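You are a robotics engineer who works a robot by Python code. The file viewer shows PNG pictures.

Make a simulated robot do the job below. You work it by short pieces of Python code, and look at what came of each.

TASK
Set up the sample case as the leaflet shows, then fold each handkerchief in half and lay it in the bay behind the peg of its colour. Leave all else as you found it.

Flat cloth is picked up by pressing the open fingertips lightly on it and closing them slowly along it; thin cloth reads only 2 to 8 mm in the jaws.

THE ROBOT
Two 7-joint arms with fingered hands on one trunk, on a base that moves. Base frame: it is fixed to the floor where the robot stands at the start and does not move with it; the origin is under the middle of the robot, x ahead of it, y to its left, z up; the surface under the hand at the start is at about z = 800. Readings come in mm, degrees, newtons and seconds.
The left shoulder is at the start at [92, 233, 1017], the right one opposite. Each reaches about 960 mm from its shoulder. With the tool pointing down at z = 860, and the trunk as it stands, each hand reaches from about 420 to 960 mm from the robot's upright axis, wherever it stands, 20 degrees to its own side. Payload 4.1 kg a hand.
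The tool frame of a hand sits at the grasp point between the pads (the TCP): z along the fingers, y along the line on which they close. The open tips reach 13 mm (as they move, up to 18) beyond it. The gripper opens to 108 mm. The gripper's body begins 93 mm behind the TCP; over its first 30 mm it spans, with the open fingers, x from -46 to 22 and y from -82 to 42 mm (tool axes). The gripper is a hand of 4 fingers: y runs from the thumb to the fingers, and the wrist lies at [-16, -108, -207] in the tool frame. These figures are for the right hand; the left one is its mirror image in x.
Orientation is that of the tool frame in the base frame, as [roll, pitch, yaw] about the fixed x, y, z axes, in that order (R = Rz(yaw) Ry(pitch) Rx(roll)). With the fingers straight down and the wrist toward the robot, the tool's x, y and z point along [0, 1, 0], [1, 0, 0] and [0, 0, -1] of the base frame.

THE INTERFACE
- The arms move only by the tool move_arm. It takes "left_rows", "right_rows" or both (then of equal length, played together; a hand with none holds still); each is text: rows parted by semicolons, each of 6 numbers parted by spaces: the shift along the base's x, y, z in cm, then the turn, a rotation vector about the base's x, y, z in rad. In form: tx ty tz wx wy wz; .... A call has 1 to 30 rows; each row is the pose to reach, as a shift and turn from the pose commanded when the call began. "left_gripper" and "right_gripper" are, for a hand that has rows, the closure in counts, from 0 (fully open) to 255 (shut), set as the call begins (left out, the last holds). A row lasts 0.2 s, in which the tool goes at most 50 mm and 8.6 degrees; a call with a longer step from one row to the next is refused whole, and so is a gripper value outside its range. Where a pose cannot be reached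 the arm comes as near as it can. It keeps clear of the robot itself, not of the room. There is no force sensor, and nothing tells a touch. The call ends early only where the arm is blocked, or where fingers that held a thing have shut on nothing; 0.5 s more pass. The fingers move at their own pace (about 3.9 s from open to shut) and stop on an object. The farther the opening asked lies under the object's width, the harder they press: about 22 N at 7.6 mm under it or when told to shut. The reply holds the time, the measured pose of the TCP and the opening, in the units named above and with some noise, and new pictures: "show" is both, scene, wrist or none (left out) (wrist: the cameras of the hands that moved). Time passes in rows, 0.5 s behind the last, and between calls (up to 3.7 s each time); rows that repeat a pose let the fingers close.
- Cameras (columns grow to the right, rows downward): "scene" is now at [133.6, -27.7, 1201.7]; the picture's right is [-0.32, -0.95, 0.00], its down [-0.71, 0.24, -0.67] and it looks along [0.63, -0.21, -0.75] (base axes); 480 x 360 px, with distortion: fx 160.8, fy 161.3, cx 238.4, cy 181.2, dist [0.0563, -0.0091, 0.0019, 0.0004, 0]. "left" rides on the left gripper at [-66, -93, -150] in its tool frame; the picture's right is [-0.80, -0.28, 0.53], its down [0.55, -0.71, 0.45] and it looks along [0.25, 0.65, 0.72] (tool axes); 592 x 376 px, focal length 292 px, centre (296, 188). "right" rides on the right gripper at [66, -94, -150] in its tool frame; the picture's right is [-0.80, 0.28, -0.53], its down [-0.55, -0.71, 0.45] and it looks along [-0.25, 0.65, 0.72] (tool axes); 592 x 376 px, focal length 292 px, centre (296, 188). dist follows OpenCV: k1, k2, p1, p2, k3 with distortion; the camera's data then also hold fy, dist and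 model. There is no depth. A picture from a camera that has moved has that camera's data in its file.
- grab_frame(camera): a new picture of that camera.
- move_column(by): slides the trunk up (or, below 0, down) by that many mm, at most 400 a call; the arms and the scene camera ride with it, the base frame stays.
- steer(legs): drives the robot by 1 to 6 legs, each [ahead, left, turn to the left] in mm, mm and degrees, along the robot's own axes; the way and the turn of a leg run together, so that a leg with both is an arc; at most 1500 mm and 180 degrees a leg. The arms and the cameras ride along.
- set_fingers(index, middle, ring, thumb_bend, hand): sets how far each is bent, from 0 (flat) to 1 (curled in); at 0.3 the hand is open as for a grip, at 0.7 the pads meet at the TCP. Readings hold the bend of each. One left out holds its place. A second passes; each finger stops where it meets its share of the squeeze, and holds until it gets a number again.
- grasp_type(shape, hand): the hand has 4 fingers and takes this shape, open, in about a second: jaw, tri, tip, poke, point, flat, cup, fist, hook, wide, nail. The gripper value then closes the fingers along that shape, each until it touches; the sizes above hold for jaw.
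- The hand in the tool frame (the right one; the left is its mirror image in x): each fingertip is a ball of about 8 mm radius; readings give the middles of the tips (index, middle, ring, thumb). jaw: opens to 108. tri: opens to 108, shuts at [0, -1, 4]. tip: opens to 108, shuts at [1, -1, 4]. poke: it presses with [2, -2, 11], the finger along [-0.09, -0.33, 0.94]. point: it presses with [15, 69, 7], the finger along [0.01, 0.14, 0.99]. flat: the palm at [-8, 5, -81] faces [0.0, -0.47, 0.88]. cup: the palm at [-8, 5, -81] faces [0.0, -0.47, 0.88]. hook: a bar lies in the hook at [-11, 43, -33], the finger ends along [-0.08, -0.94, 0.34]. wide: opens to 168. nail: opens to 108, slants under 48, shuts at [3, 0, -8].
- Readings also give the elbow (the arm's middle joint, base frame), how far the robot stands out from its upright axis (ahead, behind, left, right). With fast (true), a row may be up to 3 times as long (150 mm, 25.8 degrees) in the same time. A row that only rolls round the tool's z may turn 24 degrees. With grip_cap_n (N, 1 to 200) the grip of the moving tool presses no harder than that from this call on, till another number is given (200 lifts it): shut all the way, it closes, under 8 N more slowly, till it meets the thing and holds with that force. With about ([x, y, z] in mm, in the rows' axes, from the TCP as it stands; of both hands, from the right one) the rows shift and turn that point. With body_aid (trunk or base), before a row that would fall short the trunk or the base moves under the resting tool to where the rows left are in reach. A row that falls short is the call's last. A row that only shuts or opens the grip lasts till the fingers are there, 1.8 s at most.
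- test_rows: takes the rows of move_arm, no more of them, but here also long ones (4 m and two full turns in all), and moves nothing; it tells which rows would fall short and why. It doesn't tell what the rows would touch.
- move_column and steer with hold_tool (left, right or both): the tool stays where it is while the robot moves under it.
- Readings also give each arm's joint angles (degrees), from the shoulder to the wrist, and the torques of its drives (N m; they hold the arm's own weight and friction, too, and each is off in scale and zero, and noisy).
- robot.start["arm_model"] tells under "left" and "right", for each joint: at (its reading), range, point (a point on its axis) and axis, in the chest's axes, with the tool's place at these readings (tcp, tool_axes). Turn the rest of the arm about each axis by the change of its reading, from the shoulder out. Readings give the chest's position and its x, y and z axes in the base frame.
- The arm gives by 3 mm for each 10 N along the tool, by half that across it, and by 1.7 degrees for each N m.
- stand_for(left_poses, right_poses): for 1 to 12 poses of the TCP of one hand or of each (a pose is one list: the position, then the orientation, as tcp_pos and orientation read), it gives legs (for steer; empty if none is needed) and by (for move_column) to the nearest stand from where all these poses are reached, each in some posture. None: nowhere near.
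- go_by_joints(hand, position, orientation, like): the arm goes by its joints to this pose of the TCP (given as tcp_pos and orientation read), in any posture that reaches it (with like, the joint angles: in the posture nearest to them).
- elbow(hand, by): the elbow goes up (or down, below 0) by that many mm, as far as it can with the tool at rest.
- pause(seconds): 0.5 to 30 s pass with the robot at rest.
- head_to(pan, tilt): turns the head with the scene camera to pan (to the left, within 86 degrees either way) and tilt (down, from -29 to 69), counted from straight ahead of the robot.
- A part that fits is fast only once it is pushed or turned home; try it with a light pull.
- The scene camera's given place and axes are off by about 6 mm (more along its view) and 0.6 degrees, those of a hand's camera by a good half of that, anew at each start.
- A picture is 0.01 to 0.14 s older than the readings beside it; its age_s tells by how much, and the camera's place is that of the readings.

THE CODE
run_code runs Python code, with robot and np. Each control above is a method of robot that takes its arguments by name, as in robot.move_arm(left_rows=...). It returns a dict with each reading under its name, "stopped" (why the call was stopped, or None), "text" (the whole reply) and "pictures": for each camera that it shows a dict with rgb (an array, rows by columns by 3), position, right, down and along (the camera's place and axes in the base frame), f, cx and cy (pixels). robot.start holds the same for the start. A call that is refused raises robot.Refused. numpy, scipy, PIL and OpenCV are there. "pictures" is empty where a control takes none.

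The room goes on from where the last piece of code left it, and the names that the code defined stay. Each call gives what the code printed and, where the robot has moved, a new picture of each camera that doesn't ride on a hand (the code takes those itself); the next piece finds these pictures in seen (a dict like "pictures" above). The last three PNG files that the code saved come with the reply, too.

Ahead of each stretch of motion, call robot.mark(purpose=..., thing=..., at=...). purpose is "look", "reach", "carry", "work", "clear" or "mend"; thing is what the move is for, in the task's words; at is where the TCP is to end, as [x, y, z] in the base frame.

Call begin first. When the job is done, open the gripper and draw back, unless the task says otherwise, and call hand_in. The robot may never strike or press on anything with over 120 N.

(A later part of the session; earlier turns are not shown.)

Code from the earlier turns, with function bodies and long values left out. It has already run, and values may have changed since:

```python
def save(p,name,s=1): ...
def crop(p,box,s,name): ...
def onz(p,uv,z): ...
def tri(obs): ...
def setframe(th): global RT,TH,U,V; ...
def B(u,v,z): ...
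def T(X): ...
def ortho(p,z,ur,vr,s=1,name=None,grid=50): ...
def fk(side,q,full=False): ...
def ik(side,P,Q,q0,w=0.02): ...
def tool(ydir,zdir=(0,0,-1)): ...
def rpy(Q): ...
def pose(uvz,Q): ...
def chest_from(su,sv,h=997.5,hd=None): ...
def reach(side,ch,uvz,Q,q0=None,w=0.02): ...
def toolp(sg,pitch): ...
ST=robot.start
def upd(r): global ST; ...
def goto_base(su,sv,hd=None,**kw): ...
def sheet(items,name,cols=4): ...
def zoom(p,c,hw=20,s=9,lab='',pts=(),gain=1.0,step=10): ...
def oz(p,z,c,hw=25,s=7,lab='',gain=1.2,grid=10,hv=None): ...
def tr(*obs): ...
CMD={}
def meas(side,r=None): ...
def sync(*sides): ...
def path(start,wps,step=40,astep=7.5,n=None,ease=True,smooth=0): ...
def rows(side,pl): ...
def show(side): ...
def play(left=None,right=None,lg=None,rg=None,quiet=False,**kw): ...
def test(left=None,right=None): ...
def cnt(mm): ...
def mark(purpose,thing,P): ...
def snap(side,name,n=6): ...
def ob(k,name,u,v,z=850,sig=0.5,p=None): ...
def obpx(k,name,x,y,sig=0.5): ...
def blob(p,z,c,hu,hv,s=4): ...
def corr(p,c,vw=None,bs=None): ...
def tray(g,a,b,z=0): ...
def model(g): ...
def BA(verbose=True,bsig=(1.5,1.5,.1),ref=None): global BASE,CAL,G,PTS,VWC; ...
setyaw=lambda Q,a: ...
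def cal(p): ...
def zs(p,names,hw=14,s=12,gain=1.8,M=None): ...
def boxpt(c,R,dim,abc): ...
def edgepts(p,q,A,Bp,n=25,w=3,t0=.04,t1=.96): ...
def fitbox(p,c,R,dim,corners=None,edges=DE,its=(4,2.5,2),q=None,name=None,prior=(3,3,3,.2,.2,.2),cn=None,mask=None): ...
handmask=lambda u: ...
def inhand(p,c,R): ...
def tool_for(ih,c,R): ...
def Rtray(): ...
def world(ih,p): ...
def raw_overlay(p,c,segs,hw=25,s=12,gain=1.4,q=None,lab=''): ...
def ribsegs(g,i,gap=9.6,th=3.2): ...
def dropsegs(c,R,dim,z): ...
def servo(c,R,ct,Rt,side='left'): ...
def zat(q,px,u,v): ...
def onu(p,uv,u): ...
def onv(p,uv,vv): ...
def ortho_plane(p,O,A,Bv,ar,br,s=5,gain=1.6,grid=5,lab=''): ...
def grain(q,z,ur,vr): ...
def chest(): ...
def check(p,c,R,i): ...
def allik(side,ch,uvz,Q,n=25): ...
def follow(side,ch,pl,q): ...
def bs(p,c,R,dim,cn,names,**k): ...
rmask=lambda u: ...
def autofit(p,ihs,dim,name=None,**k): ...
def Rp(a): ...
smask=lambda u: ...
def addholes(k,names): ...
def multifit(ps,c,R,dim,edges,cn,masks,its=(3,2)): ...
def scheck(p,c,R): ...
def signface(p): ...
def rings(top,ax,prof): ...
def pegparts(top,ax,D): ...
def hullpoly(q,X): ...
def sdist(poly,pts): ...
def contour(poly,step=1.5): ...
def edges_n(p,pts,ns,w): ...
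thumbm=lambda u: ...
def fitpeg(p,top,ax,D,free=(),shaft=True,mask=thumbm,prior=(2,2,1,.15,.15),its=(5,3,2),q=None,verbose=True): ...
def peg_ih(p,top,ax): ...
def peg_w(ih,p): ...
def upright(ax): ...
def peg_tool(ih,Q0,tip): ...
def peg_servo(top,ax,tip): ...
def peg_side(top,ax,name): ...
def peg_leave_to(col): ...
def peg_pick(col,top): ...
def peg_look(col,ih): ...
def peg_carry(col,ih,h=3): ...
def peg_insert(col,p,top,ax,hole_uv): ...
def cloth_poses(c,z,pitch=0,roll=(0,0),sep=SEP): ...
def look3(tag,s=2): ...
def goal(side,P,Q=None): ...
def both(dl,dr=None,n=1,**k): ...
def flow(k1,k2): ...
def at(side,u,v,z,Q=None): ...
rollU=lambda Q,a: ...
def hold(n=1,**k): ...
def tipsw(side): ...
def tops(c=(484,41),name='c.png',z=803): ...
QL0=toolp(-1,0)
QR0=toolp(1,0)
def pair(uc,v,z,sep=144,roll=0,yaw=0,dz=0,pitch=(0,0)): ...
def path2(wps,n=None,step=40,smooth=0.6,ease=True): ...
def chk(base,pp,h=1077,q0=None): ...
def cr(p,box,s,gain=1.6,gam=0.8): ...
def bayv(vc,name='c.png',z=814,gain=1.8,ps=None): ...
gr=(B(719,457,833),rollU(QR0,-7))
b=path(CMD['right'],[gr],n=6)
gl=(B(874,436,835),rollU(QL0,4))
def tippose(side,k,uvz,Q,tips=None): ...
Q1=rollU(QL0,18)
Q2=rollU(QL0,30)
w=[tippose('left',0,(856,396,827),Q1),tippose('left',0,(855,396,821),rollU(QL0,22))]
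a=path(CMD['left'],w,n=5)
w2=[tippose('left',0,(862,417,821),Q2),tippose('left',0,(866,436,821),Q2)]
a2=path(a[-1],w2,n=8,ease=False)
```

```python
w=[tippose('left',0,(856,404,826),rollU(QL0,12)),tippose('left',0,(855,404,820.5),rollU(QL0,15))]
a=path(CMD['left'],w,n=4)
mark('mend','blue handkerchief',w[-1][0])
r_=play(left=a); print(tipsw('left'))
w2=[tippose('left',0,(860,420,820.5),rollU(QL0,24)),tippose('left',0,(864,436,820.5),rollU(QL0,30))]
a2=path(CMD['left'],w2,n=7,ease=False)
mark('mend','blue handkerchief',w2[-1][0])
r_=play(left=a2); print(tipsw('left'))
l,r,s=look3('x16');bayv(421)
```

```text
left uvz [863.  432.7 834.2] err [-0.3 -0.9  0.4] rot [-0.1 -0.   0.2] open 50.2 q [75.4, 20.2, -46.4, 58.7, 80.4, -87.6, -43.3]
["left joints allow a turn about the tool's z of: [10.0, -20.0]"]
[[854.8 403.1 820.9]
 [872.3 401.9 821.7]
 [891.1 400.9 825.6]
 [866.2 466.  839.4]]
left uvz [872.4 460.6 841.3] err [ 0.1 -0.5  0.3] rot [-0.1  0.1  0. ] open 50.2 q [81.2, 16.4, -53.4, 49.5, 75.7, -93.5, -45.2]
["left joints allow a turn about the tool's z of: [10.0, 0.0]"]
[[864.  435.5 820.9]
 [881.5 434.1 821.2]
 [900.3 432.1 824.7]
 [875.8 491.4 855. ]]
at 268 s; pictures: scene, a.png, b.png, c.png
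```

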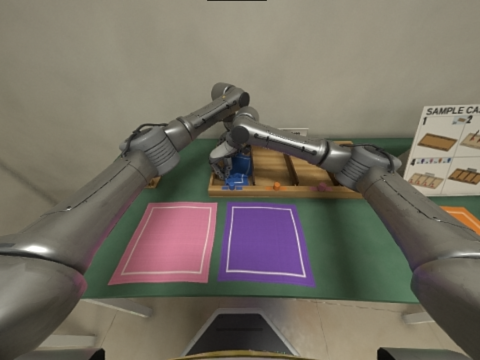

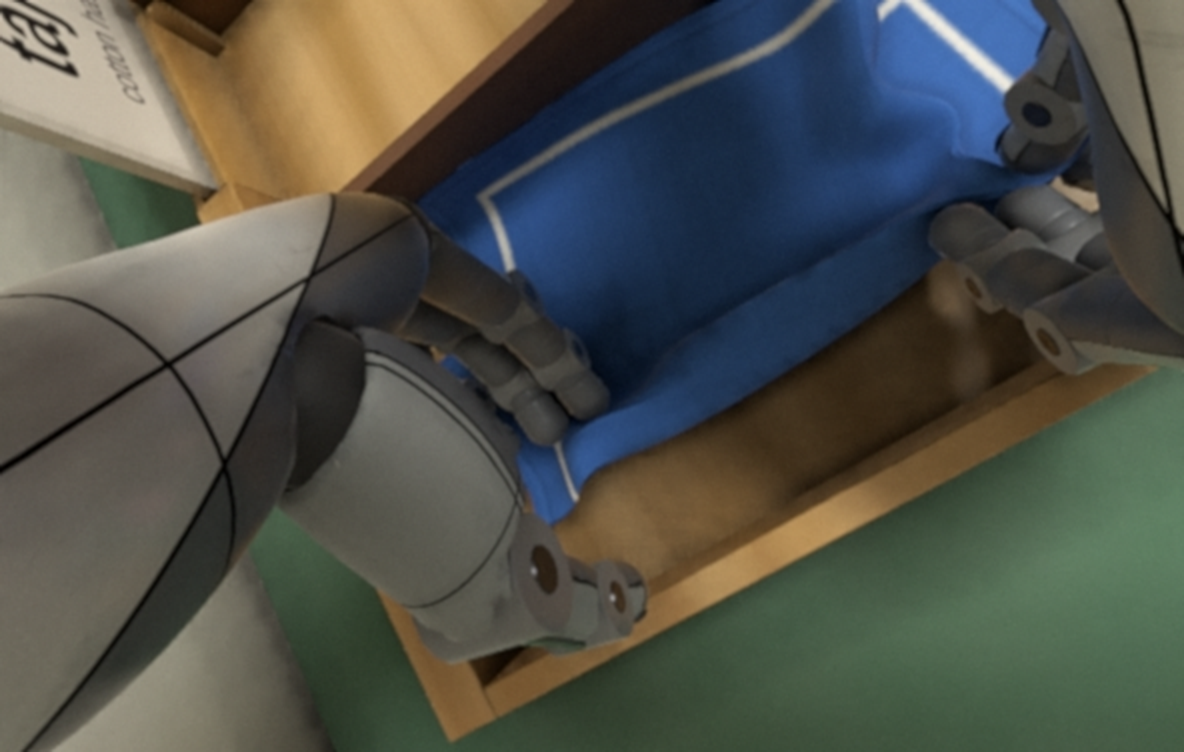

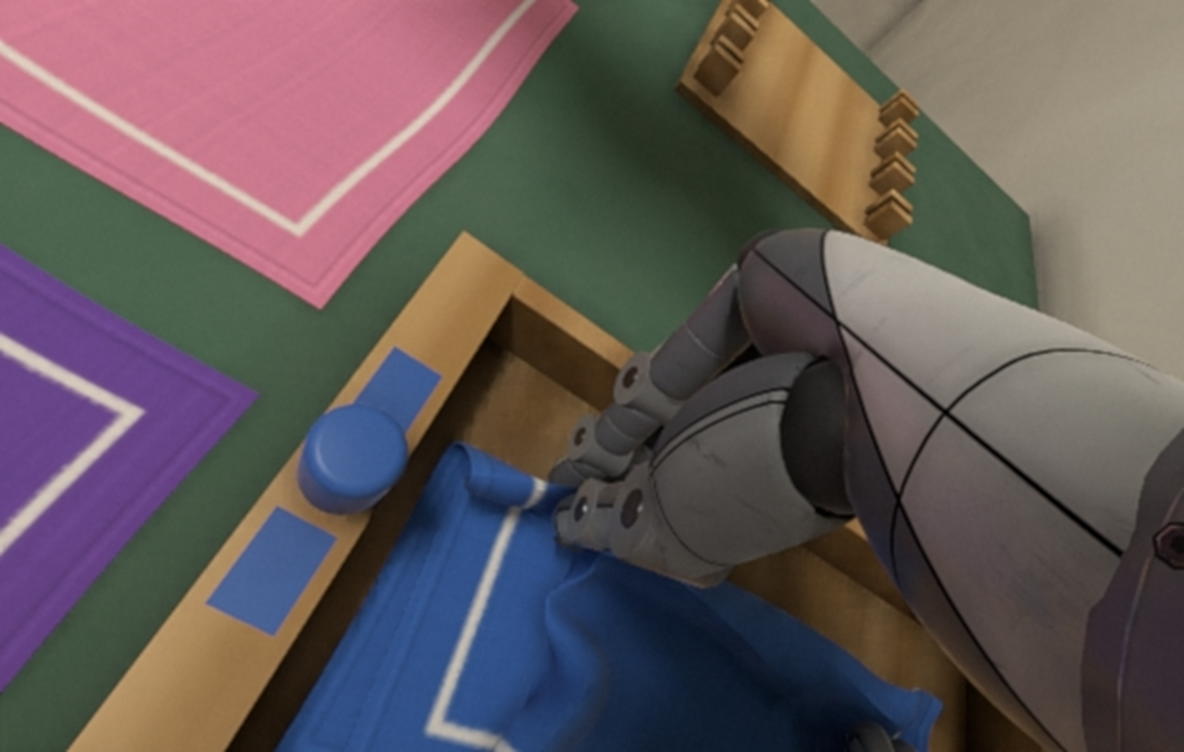

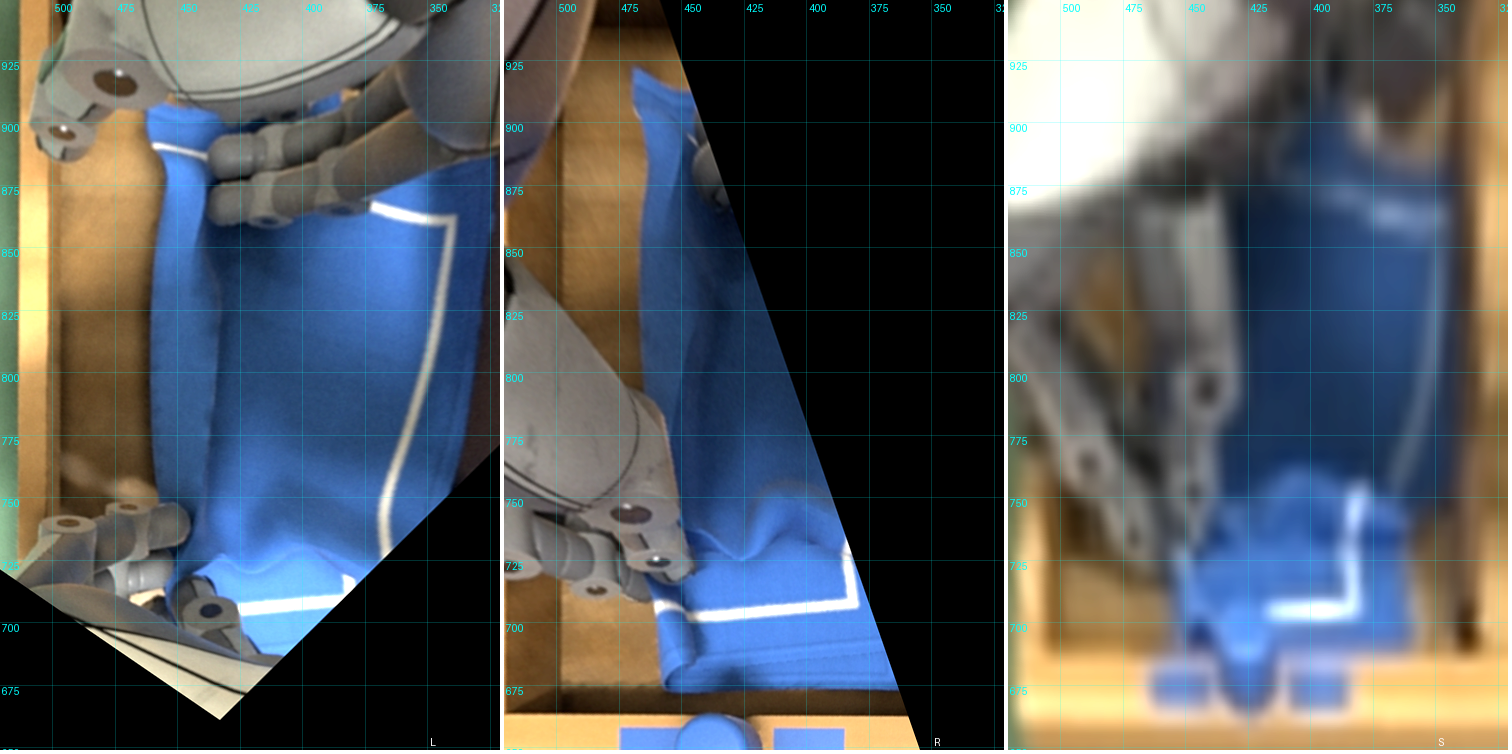

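```python
tp=np.array(ST['left_fingertips'])
w=[tippose('left',0,(863,434,817.5),rollU(QL0,32),tp)]
mark('mend','blue handkerchief',w[-1][0])
r_=play(left=path(CMD['left'],w,n=2)); print(tipsw('left'),ST['left_fingertips'])
w2=[tippose('left',0,(865,450,817.5),rollU(QL0,34),tp)]
r_=play(left=path(CMD['left'],w2,n=5,ease=False)); print(tipsw('left'),ST['left_fingertips'])
l,r,s=look3('x17');bayv(421)
```

```text
left uvz [871.2 457.1 839.4] err [-0.1 -1.3  0.5] rot [-0.1 -0.1 -0. ] open 49.9 q [81.7, 15.3, -54.6, 48.7, 74.7, -93.9, -44.7]
["left joints allow a turn about the tool's z of: [0.0, 0.0]"]
[[862.9 432.6 818.1]
 [880.4 431.3 818.4]
 [899.2 429.1 821.9]
 [874.3 487.2 855.6]] [[-8.3, 32.0, 5.2], [9.2, 33.0, 4.2], [28.0, 33.0, 0.1], [3.2, -34.1, 2.2]]
left uvz [872.9 472.7 839.3] err [-0.4 -0.9 -0.4] rot [-0.3  0.   0. ] open 50.2 q [81.5, 16.0, -55.2, 48.6, 74.1, -94.8, -45.5]
["left joints allow a turn about the tool's z of: [0.0, 0.0]"]
[[864.6 449.  817.2]
 [882.1 447.6 817.5]
 [900.9 445.3 820.9]
 [876.8 501.7 855. ]] [[-8.3, 32.0, 5.2], [9.2, 33.0, 4.2], [28.0, 33.0, 0.1], [3.9, -32.8, 3.0]]
at 270 s; pictures: scene, a.png, b.png, c.png
```

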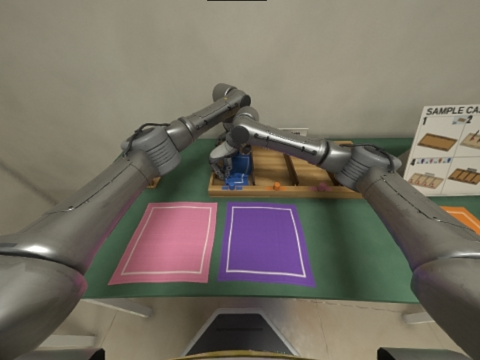

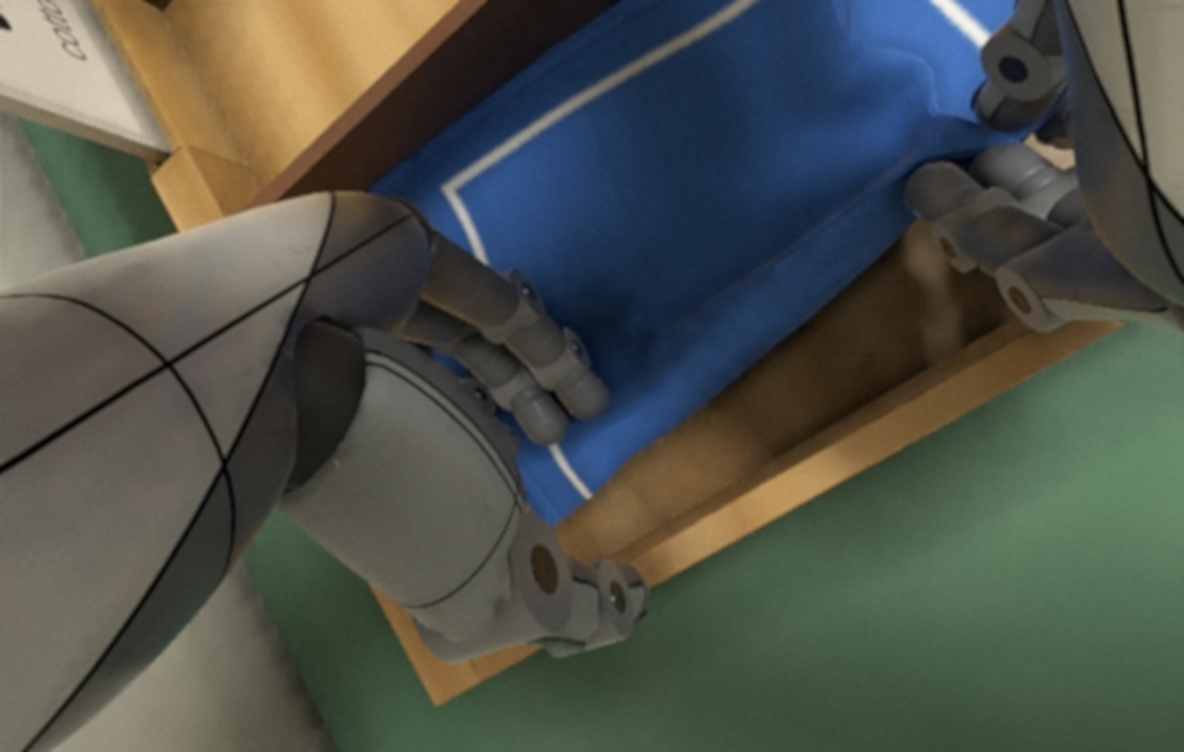

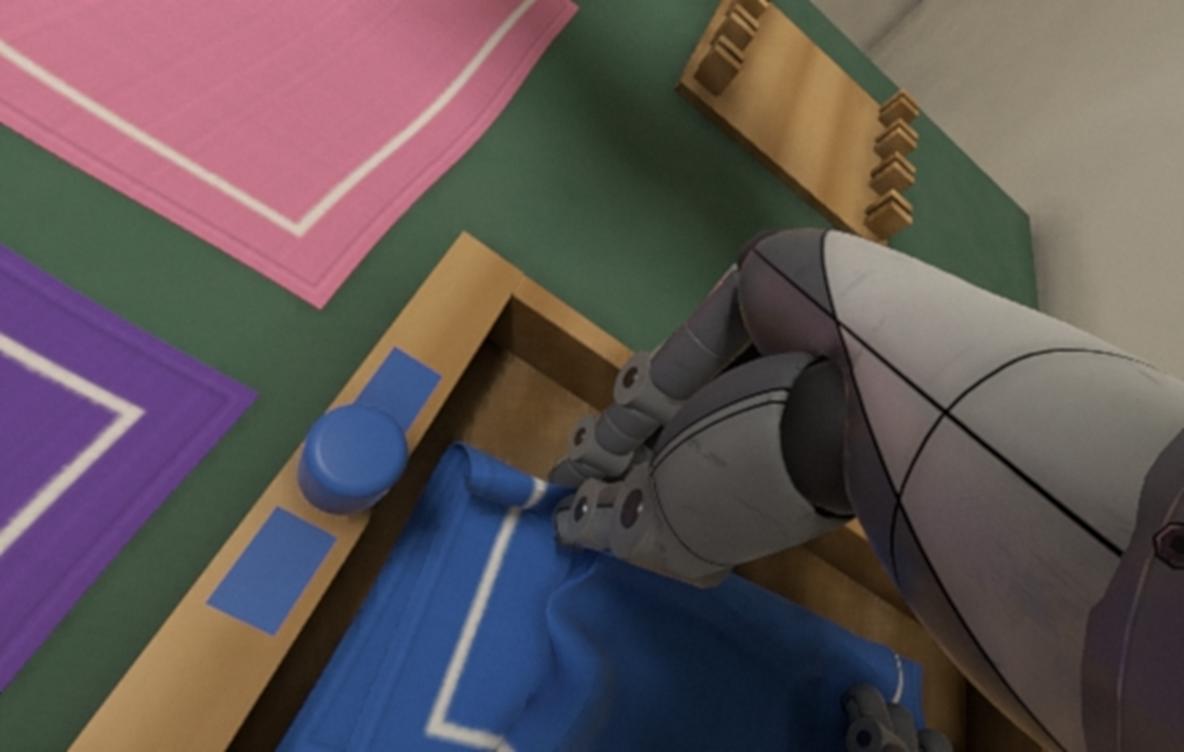

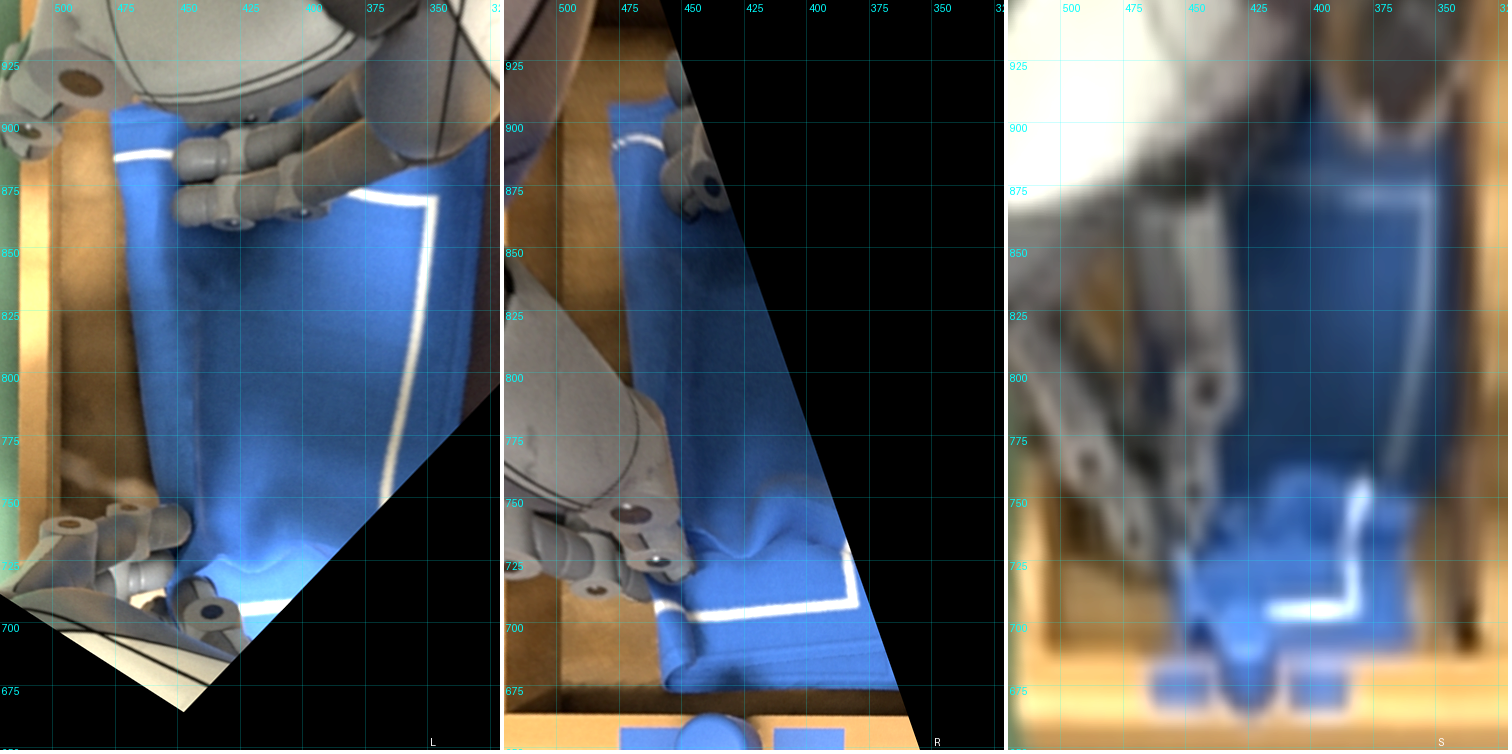

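```python
w=[tippose('left',0,(864,446,826),rollU(QL0,32),tp),tippose('left',0,(852,408,826),rollU(QL0,18),tp),tippose('left',0,(851,405,817),rollU(QL0,16),tp)]
mark('mend','blue handkerchief',w[-1][0])
r_=play(left=path(CMD['left'],w,n=7,smooth=.15)); print(tipsw('left'),ST['left_fingertips'])
l0=snap('left','tmp',3)
w2=[tippose('left',0,(858,428,816.8),rollU(QL0,24),tp)]
mark('mend','blue handkerchief',w2[-1][0])
r_=play(left=path(CMD['left'],w2,n=6,ease=False)); print(tipsw('left'),ST['left_fingertips'])
l,r,s=look3('x18');bayv(421,ps=((l0,'L0'),(l,'L'),(s,'S')))
```

```text
left uvz [858.3 433.5 831.3] err [-1.  -0.9  0.5] rot [-0.1 -0.1 -0.1] open 49.9 q [75.2, 21.0, -48.1, 60.6, 80.8, -87.3, -42.3]
["left joints allow a turn about the tool's z of: [20.0, -20.0]"]
[[849.8 403.9 817.9]
 [867.4 402.9 818.2]
 [886.2 401.7 822.2]
 [862.2 465.8 837.4]] [[-8.4, 32.1, 4.8], [9.2, 33.0, 4.2], [28.0, 33.0, 0.1], [3.9, -32.8, 3.0]]
left uvz [865.5 454.1 834.8] err [-0.8 -1.   0.2] rot [-0.2  0.  -0.1] open 49.9 q [78.2, 19.6, -51.6, 56.0, 78.5, -90.7, -43.3]
["left joints allow a turn about the tool's z of: [10.0, -10.0]"]
[[857.1 426.7 817.5]
 [874.7 425.6 817.6]
 [893.5 423.9 821.4]
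 [869.5 485.4 845.3]] [[-8.4, 32.1, 4.8], [9.2, 33.0, 4.2], [28.0, 33.0, 0.1], [3.9, -32.8, 3.0]]
at 274 s; pictures: scene, a.png, b.png, c.png
```

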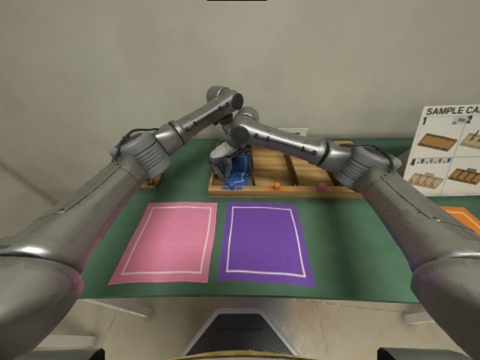

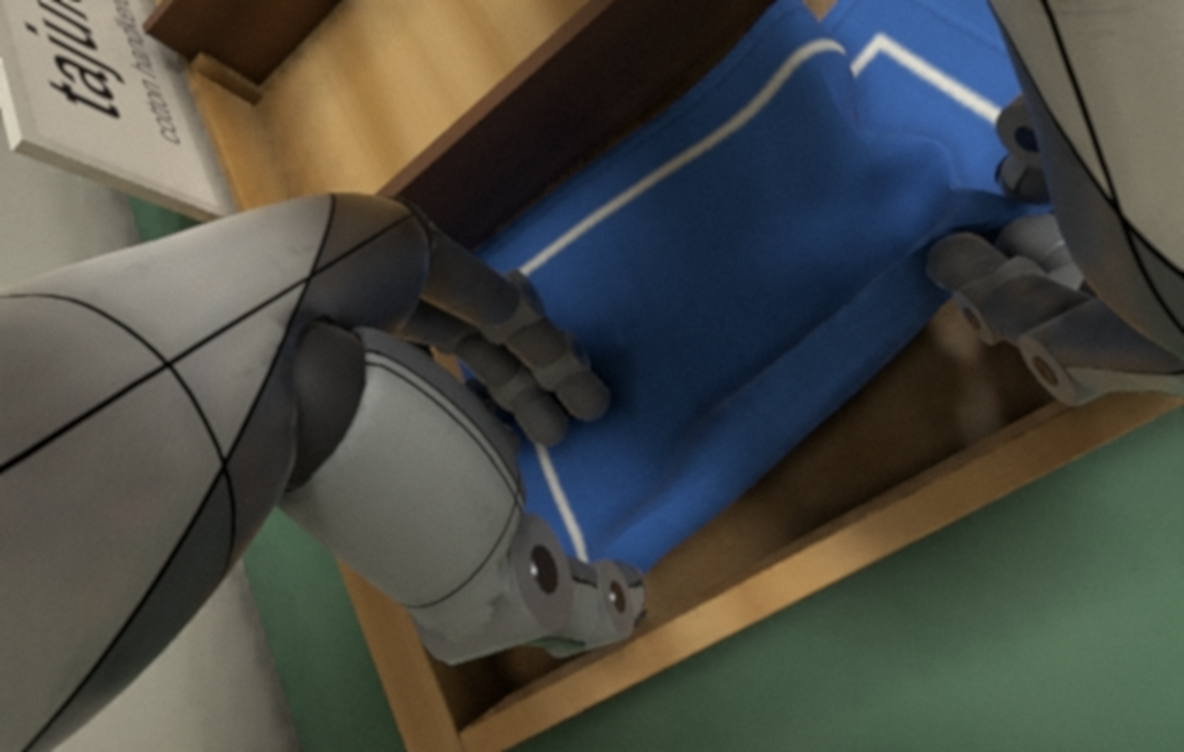

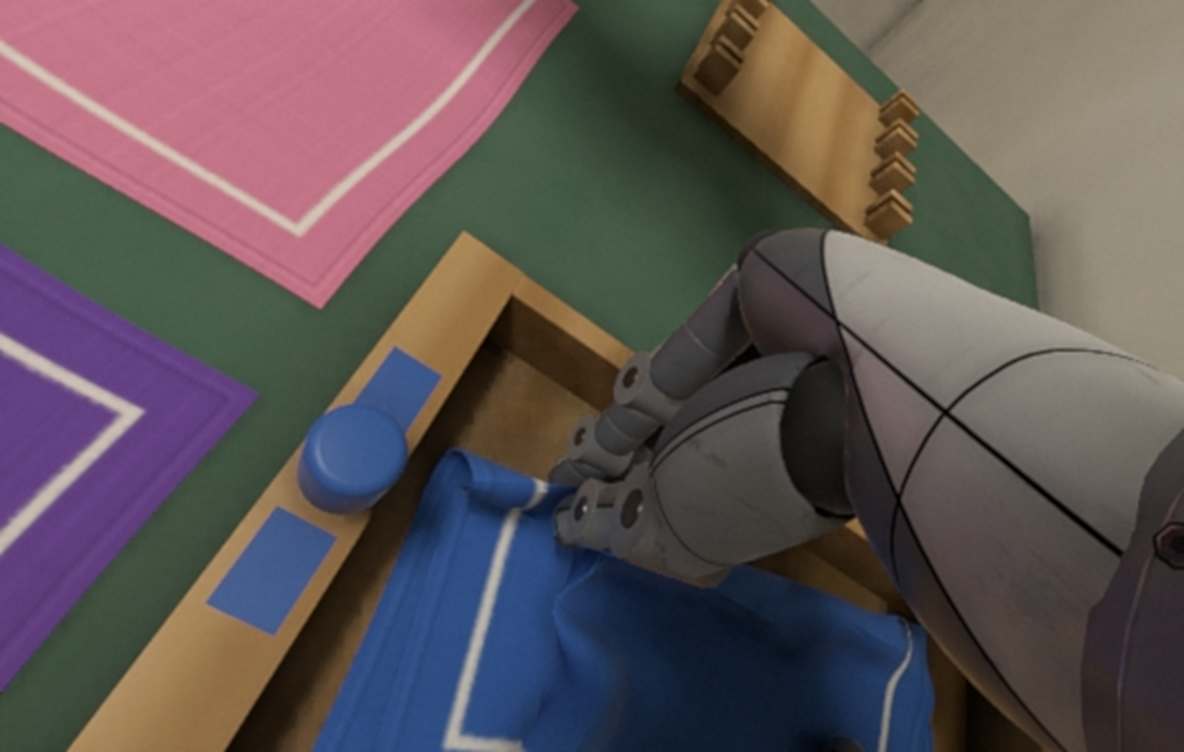

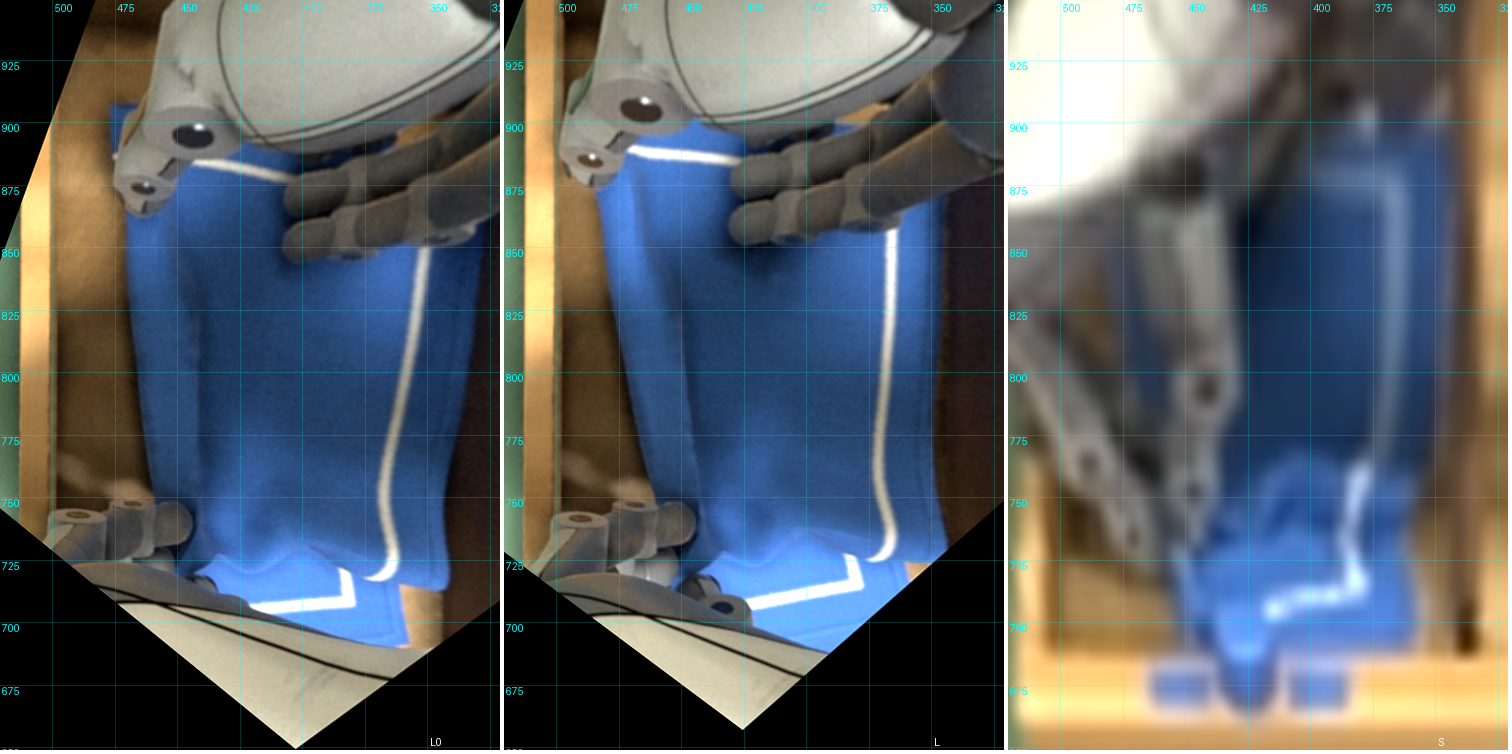

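```python
Pr,Qr=CMD['right']
gr1=(B(719,452,836),rollU(QR0,6))
mark('clear','blue handkerchief',B(715,455,900))
Pl,Ql=CMD['left']
r_=play(left=path(CMD['left'],[(Pl+B(0,0,10),Ql),(B(880,440,900),rollU(QL0,10))],n=7),right=path(CMD['right'],[gr1],n=7,ease=False),rg=cnt(36))
print(tipsw('right'))
r_=play(right=path(CMD['right'],[(B(719,462,862),rollU(QR0,10)),(B(712,465,910),rollU(QR0,5))],n=5))
l,r,s=look3('x19');bayv(421,z=811)
```

```text
left uvz [879.6 439.9 899.7] err [-0.4 -0.1 -0.3] rot [-0.   0.  -0.2] open 49.9 q [80.8, 21.5, -42.5, 53.0, 85.5, -90.0, -47.3]
right uvz [719.2 451.5 835.9] err [ 0.2 -0.5 -0.1] rot [-0.3 -0.1 -0. ] open 35.6 q [64.3, 33.7, -53.5, 101.8, 85.9, -63.4, -17.7]
["left joints allow a turn about the tool's z of: [10.0, -70.0]", "right joints allow a turn about the tool's z of: [150.0, -60.0]"]
[[711.1 476.5 833.1]
 [728.4 478.  834.5]
 [745.7 477.1 838.8]
 [721.8 425.4 830.7]]
right uvz [711.5 465.1 910.1] err [-0.5  0.1  0.1] rot [ 0.2 -0.1 -0.1] open 35.6 q [70.7, 33.8, -50.5, 103.4, 89.2, -67.7, -12.1]
["right joints allow a turn about the tool's z of: [110.0, -50.0]"]
at 278 s; pictures: scene, a.png, b.png, c.png
```

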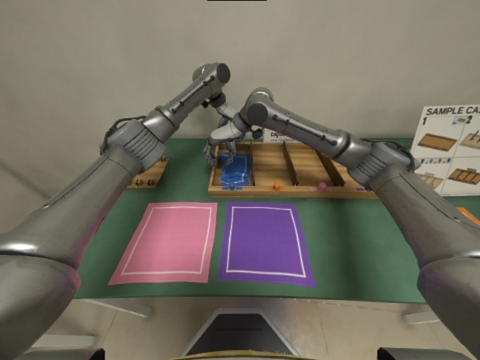

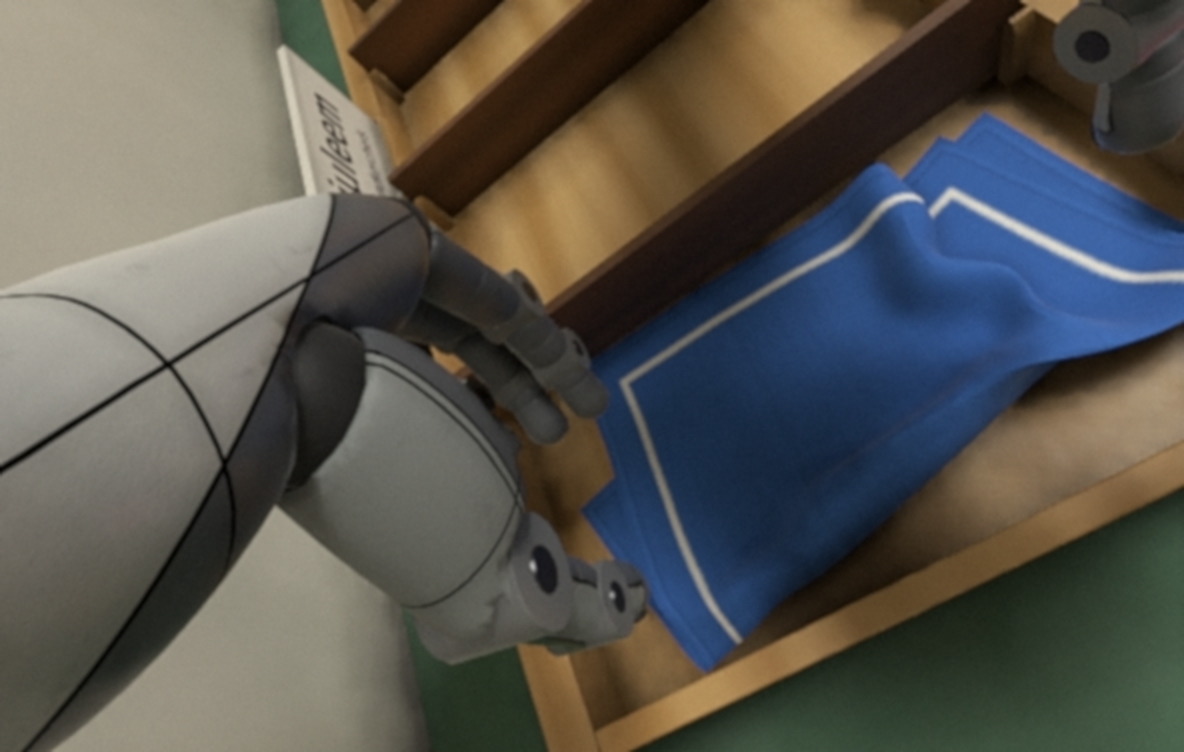

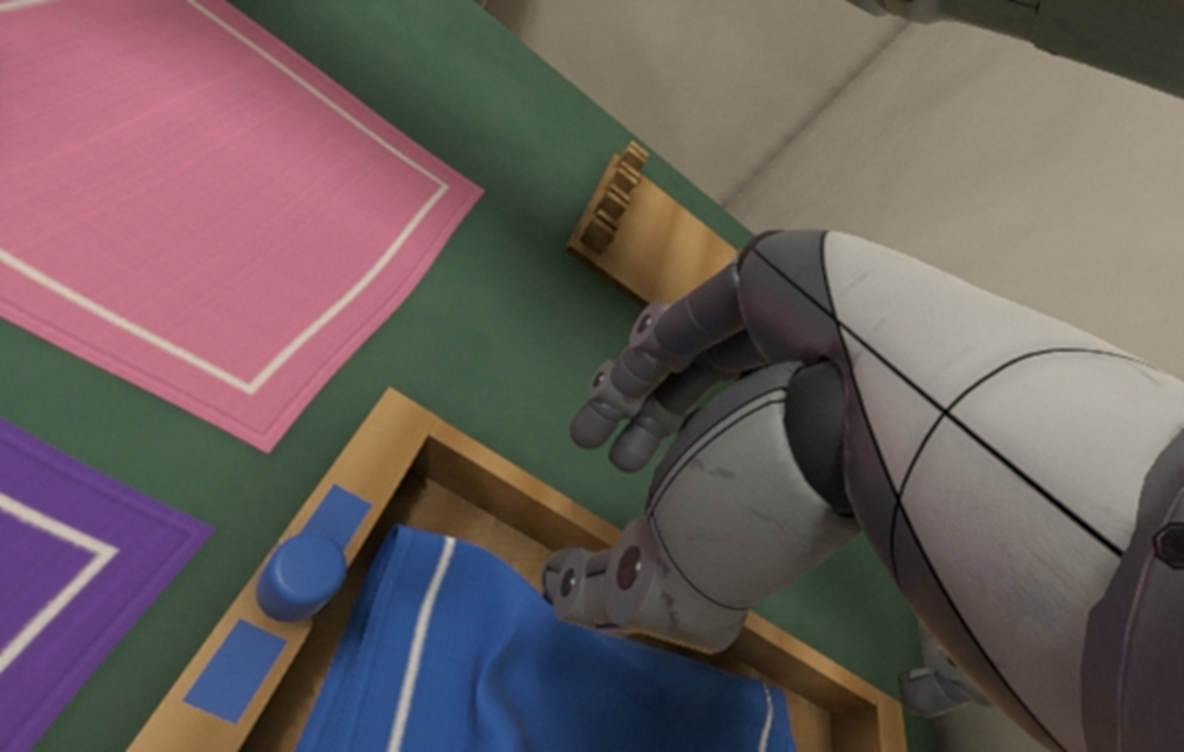

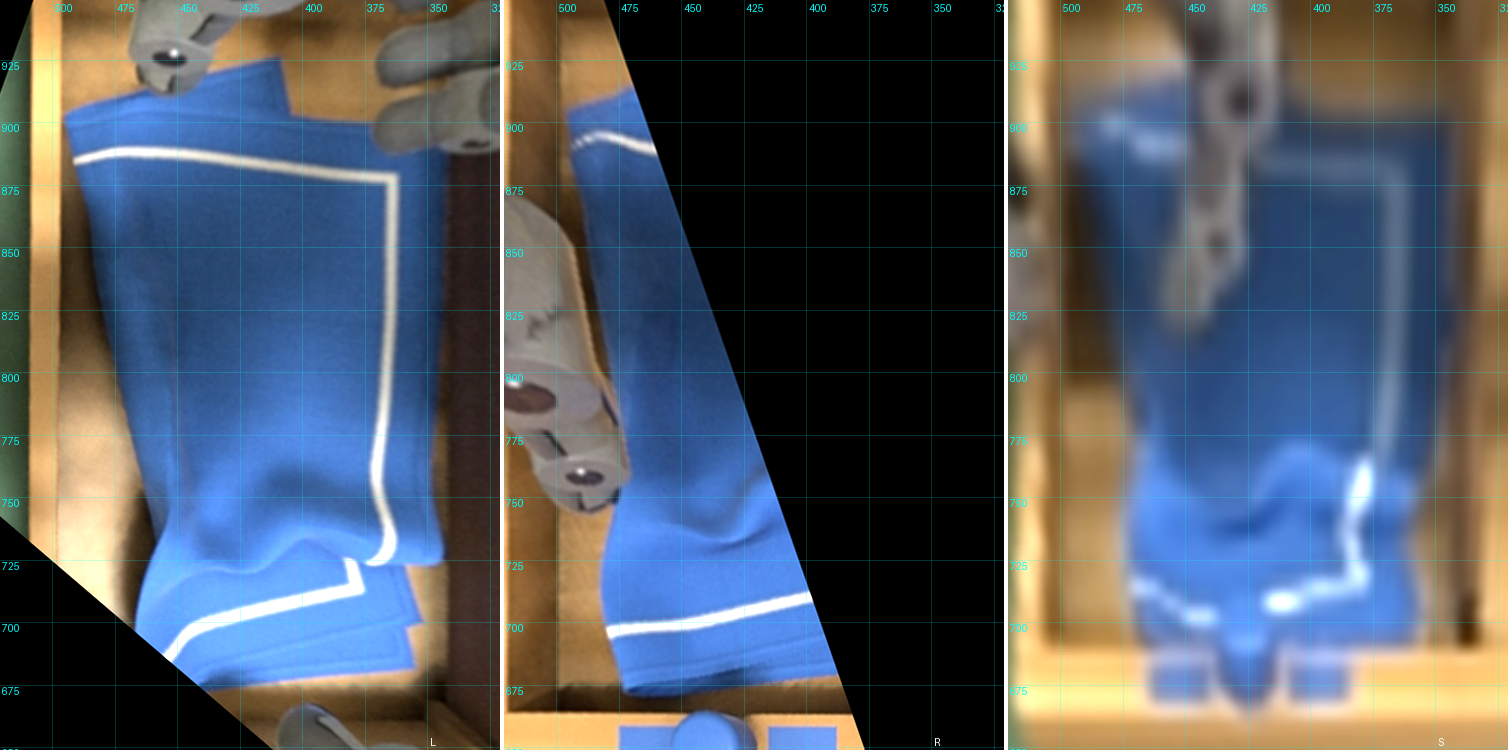

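```python
mark('mend','blue handkerchief',B(865,415,822))
r_=upd(robot.set_fingers(index=0.32,middle=0.32,ring=0.25,thumb_bend=0.9,hand='left'))
print(ST['left_fingertips'],ST['left_bend'],ST['left_shape']); show('left')
tp=np.array(ST['left_fingertips'])
for rl in (0,-6,-10):
  P,Q=tippose('left',0,(855,360,816.7),rollU(QL0,rl),tp)
  print(rl,T(P),[T(P+Q@t).round(1) for t in tp])
l=snap('left','tmp',3);s=snap('scene','tmps',6);save(l,'a.png',2);crop(s,(190,90,310,210),6,'c.png')
```

```text
[[-7.3, 53.8, 5.7], [8.8, 59.1, 3.6], [27.6, 65.8, -1.7], [-9.0, 27.5, -20.5]] [0.35, 0.32, 0.28, 0.92] fingers
left uvz [879.6 439.9 899.7] err [-0.4 -0.1 -0.3] rot [-0.   0.  -0.2] open 21.4 q [80.8, 21.5, -42.5, 53.0, 85.5, -90.0, -47.3]
0 [862.3 413.8 822.4] [array([855. , 360. , 816.7]), array([871.1, 354.7, 818.8]), array([889.9, 348. , 824.1]), array([853.3, 386.3, 842.9])]
-6 [862.3 414.1 816.7] [array([855. , 360. , 816.7]), array([871.1, 354.9, 819.3]), array([889.9, 348.8, 825.3]), array([853.3, 388.9, 840. ])]
-10 [862.3 414.  813. ] [array([855. , 360. , 816.7]), array([871.1, 355.1, 819.7]), array([889.9, 349.5, 826.1]), array([853.3, 390.5, 837.9])]
at 279 s; pictures: scene, a.png, c.png
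```

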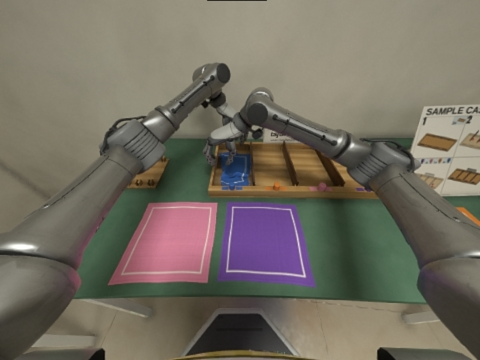

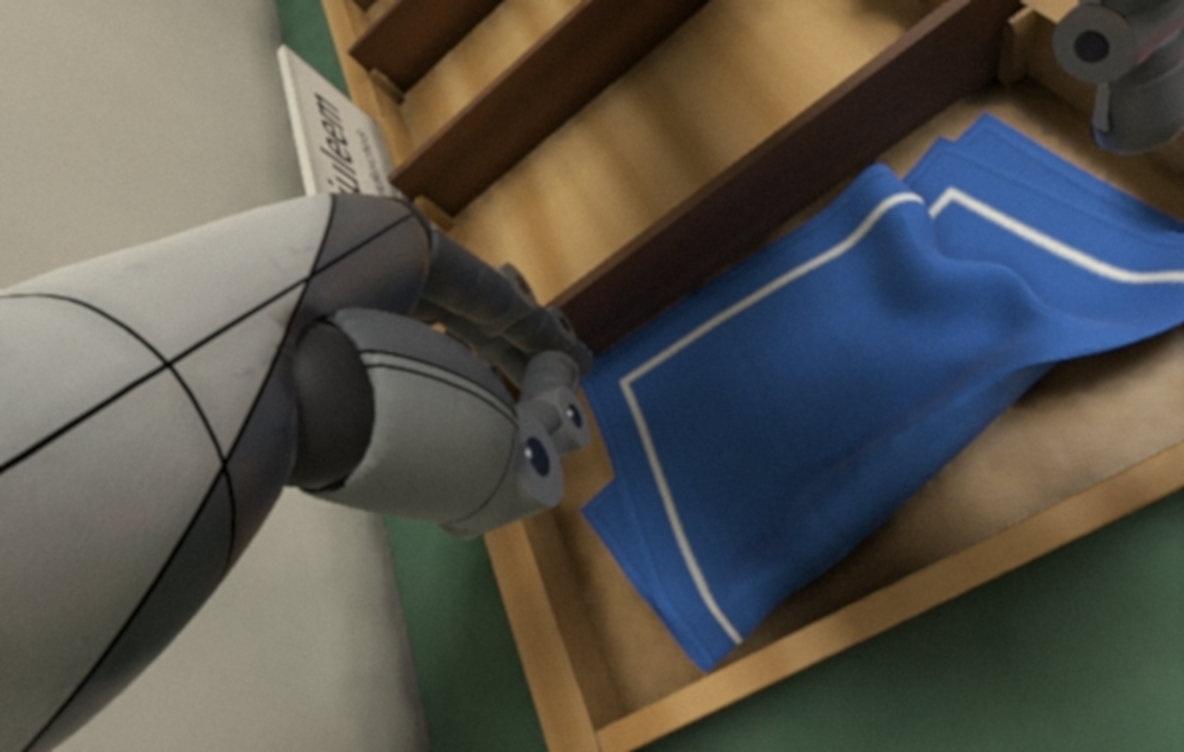

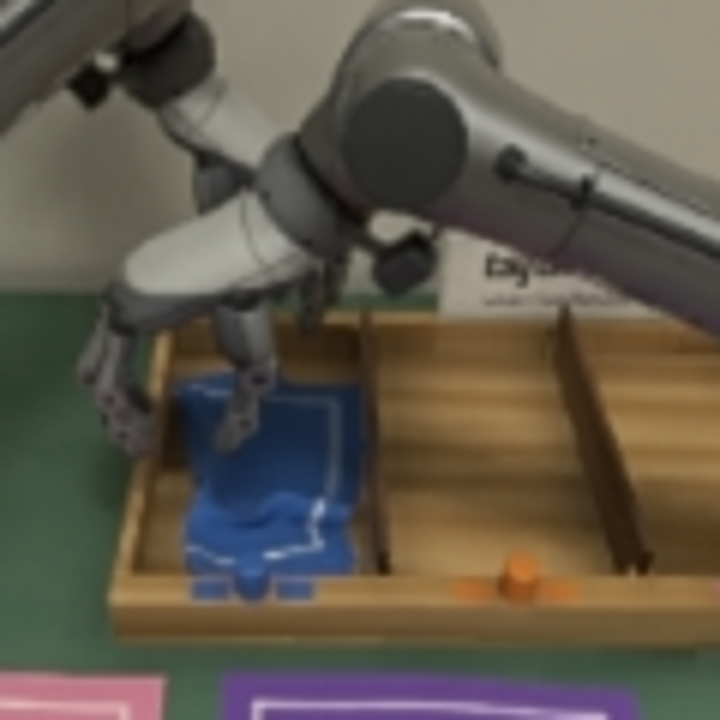

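```python
Qd=setyaw(rollU(QL0,-6),14)
w=[tippose('left',0,(862,372,868),Qd,tp),tippose('left',0,(860,367,830),Qd,tp),tippose('left',0,(860,367,816.5),Qd,tp)]
print([T(w[-1][0]+Qd@t).round(1) for t in tp])
a=path(CMD['left'],w,n=7,smooth=.2)
w2=[tippose('left',0,(874,394,816.5),Qd,tp)]
test(a+path(a[-1],w2,n=6,ease=False))
mark('mend','blue handkerchief',w[-1][0])
r_=play(left=a); print(tipsw('left'),ST['left_fingertips'])
l0=snap('left','tmp',3)
mark('mend','blue handkerchief',w2[-1][0])
r_=play(left=path(CMD['left'],w2,n=6,ease=False)); print(tipsw('left'),ST['left_fingertips'])
l,r,s=look3('x20');bayv(421,z=811,ps=((l0,'L0'),(l,'L'),(s,'S')))
```

```text
[array([860. , 367. , 816.5]), array([876.8, 366. , 819.1]), array([896.6, 364.6, 825.1]), array([851.4, 394.6, 839.8])]
every row is in reach
left fingertips at the last pose, as now bent (base frame): [[956.0, 54.0, 818.0], [972.0, 47.0, 819.0], [990.0, 38.0, 826.0], [959.0, 84.0, 840.0]]
left uvz [853.9 421.3 817.5] err [-0.1  0.   1. ] rot [ 0.1  0.  -0.2] open 24.2 q [61.6, 27.0, -38.8, 76.6, 80.2, -71.0, -30.4]
["left joints allow a turn about the tool's z of: [40.0, 0.0]"]
[[859.5 361.8 819.4]
 [876.6 366.  820. ]
 [897.6 360.3 826.7]
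 [851.5 394.1 839.9]] [[-8.8, 59.0, 4.2], [8.8, 59.1, 3.6], [27.9, 70.2, -2.0], [-8.9, 28.0, -19.6]]
left uvz [867.6 447.6 817.5] err [-0.4 -0.7  1. ] rot [ 0.1  0.  -0.2] open 24.8 q [62.2, 28.0, -37.5, 72.9, 82.4, -72.1, -34.7]
["left joints allow a turn about the tool's z of: [30.0, -10.0]"]
[[873.2 388.  819.4]
 [890.3 392.2 820. ]
 [911.3 386.6 826.7]
 [864.9 420.4 842.1]] [[-8.8, 59.0, 4.2], [8.8, 59.1, 3.6], [27.9, 70.2, -2.0], [-9.1, 28.1, -21.8]]
at 283 s; pictures: scene, a.png, b.png, c.png
```

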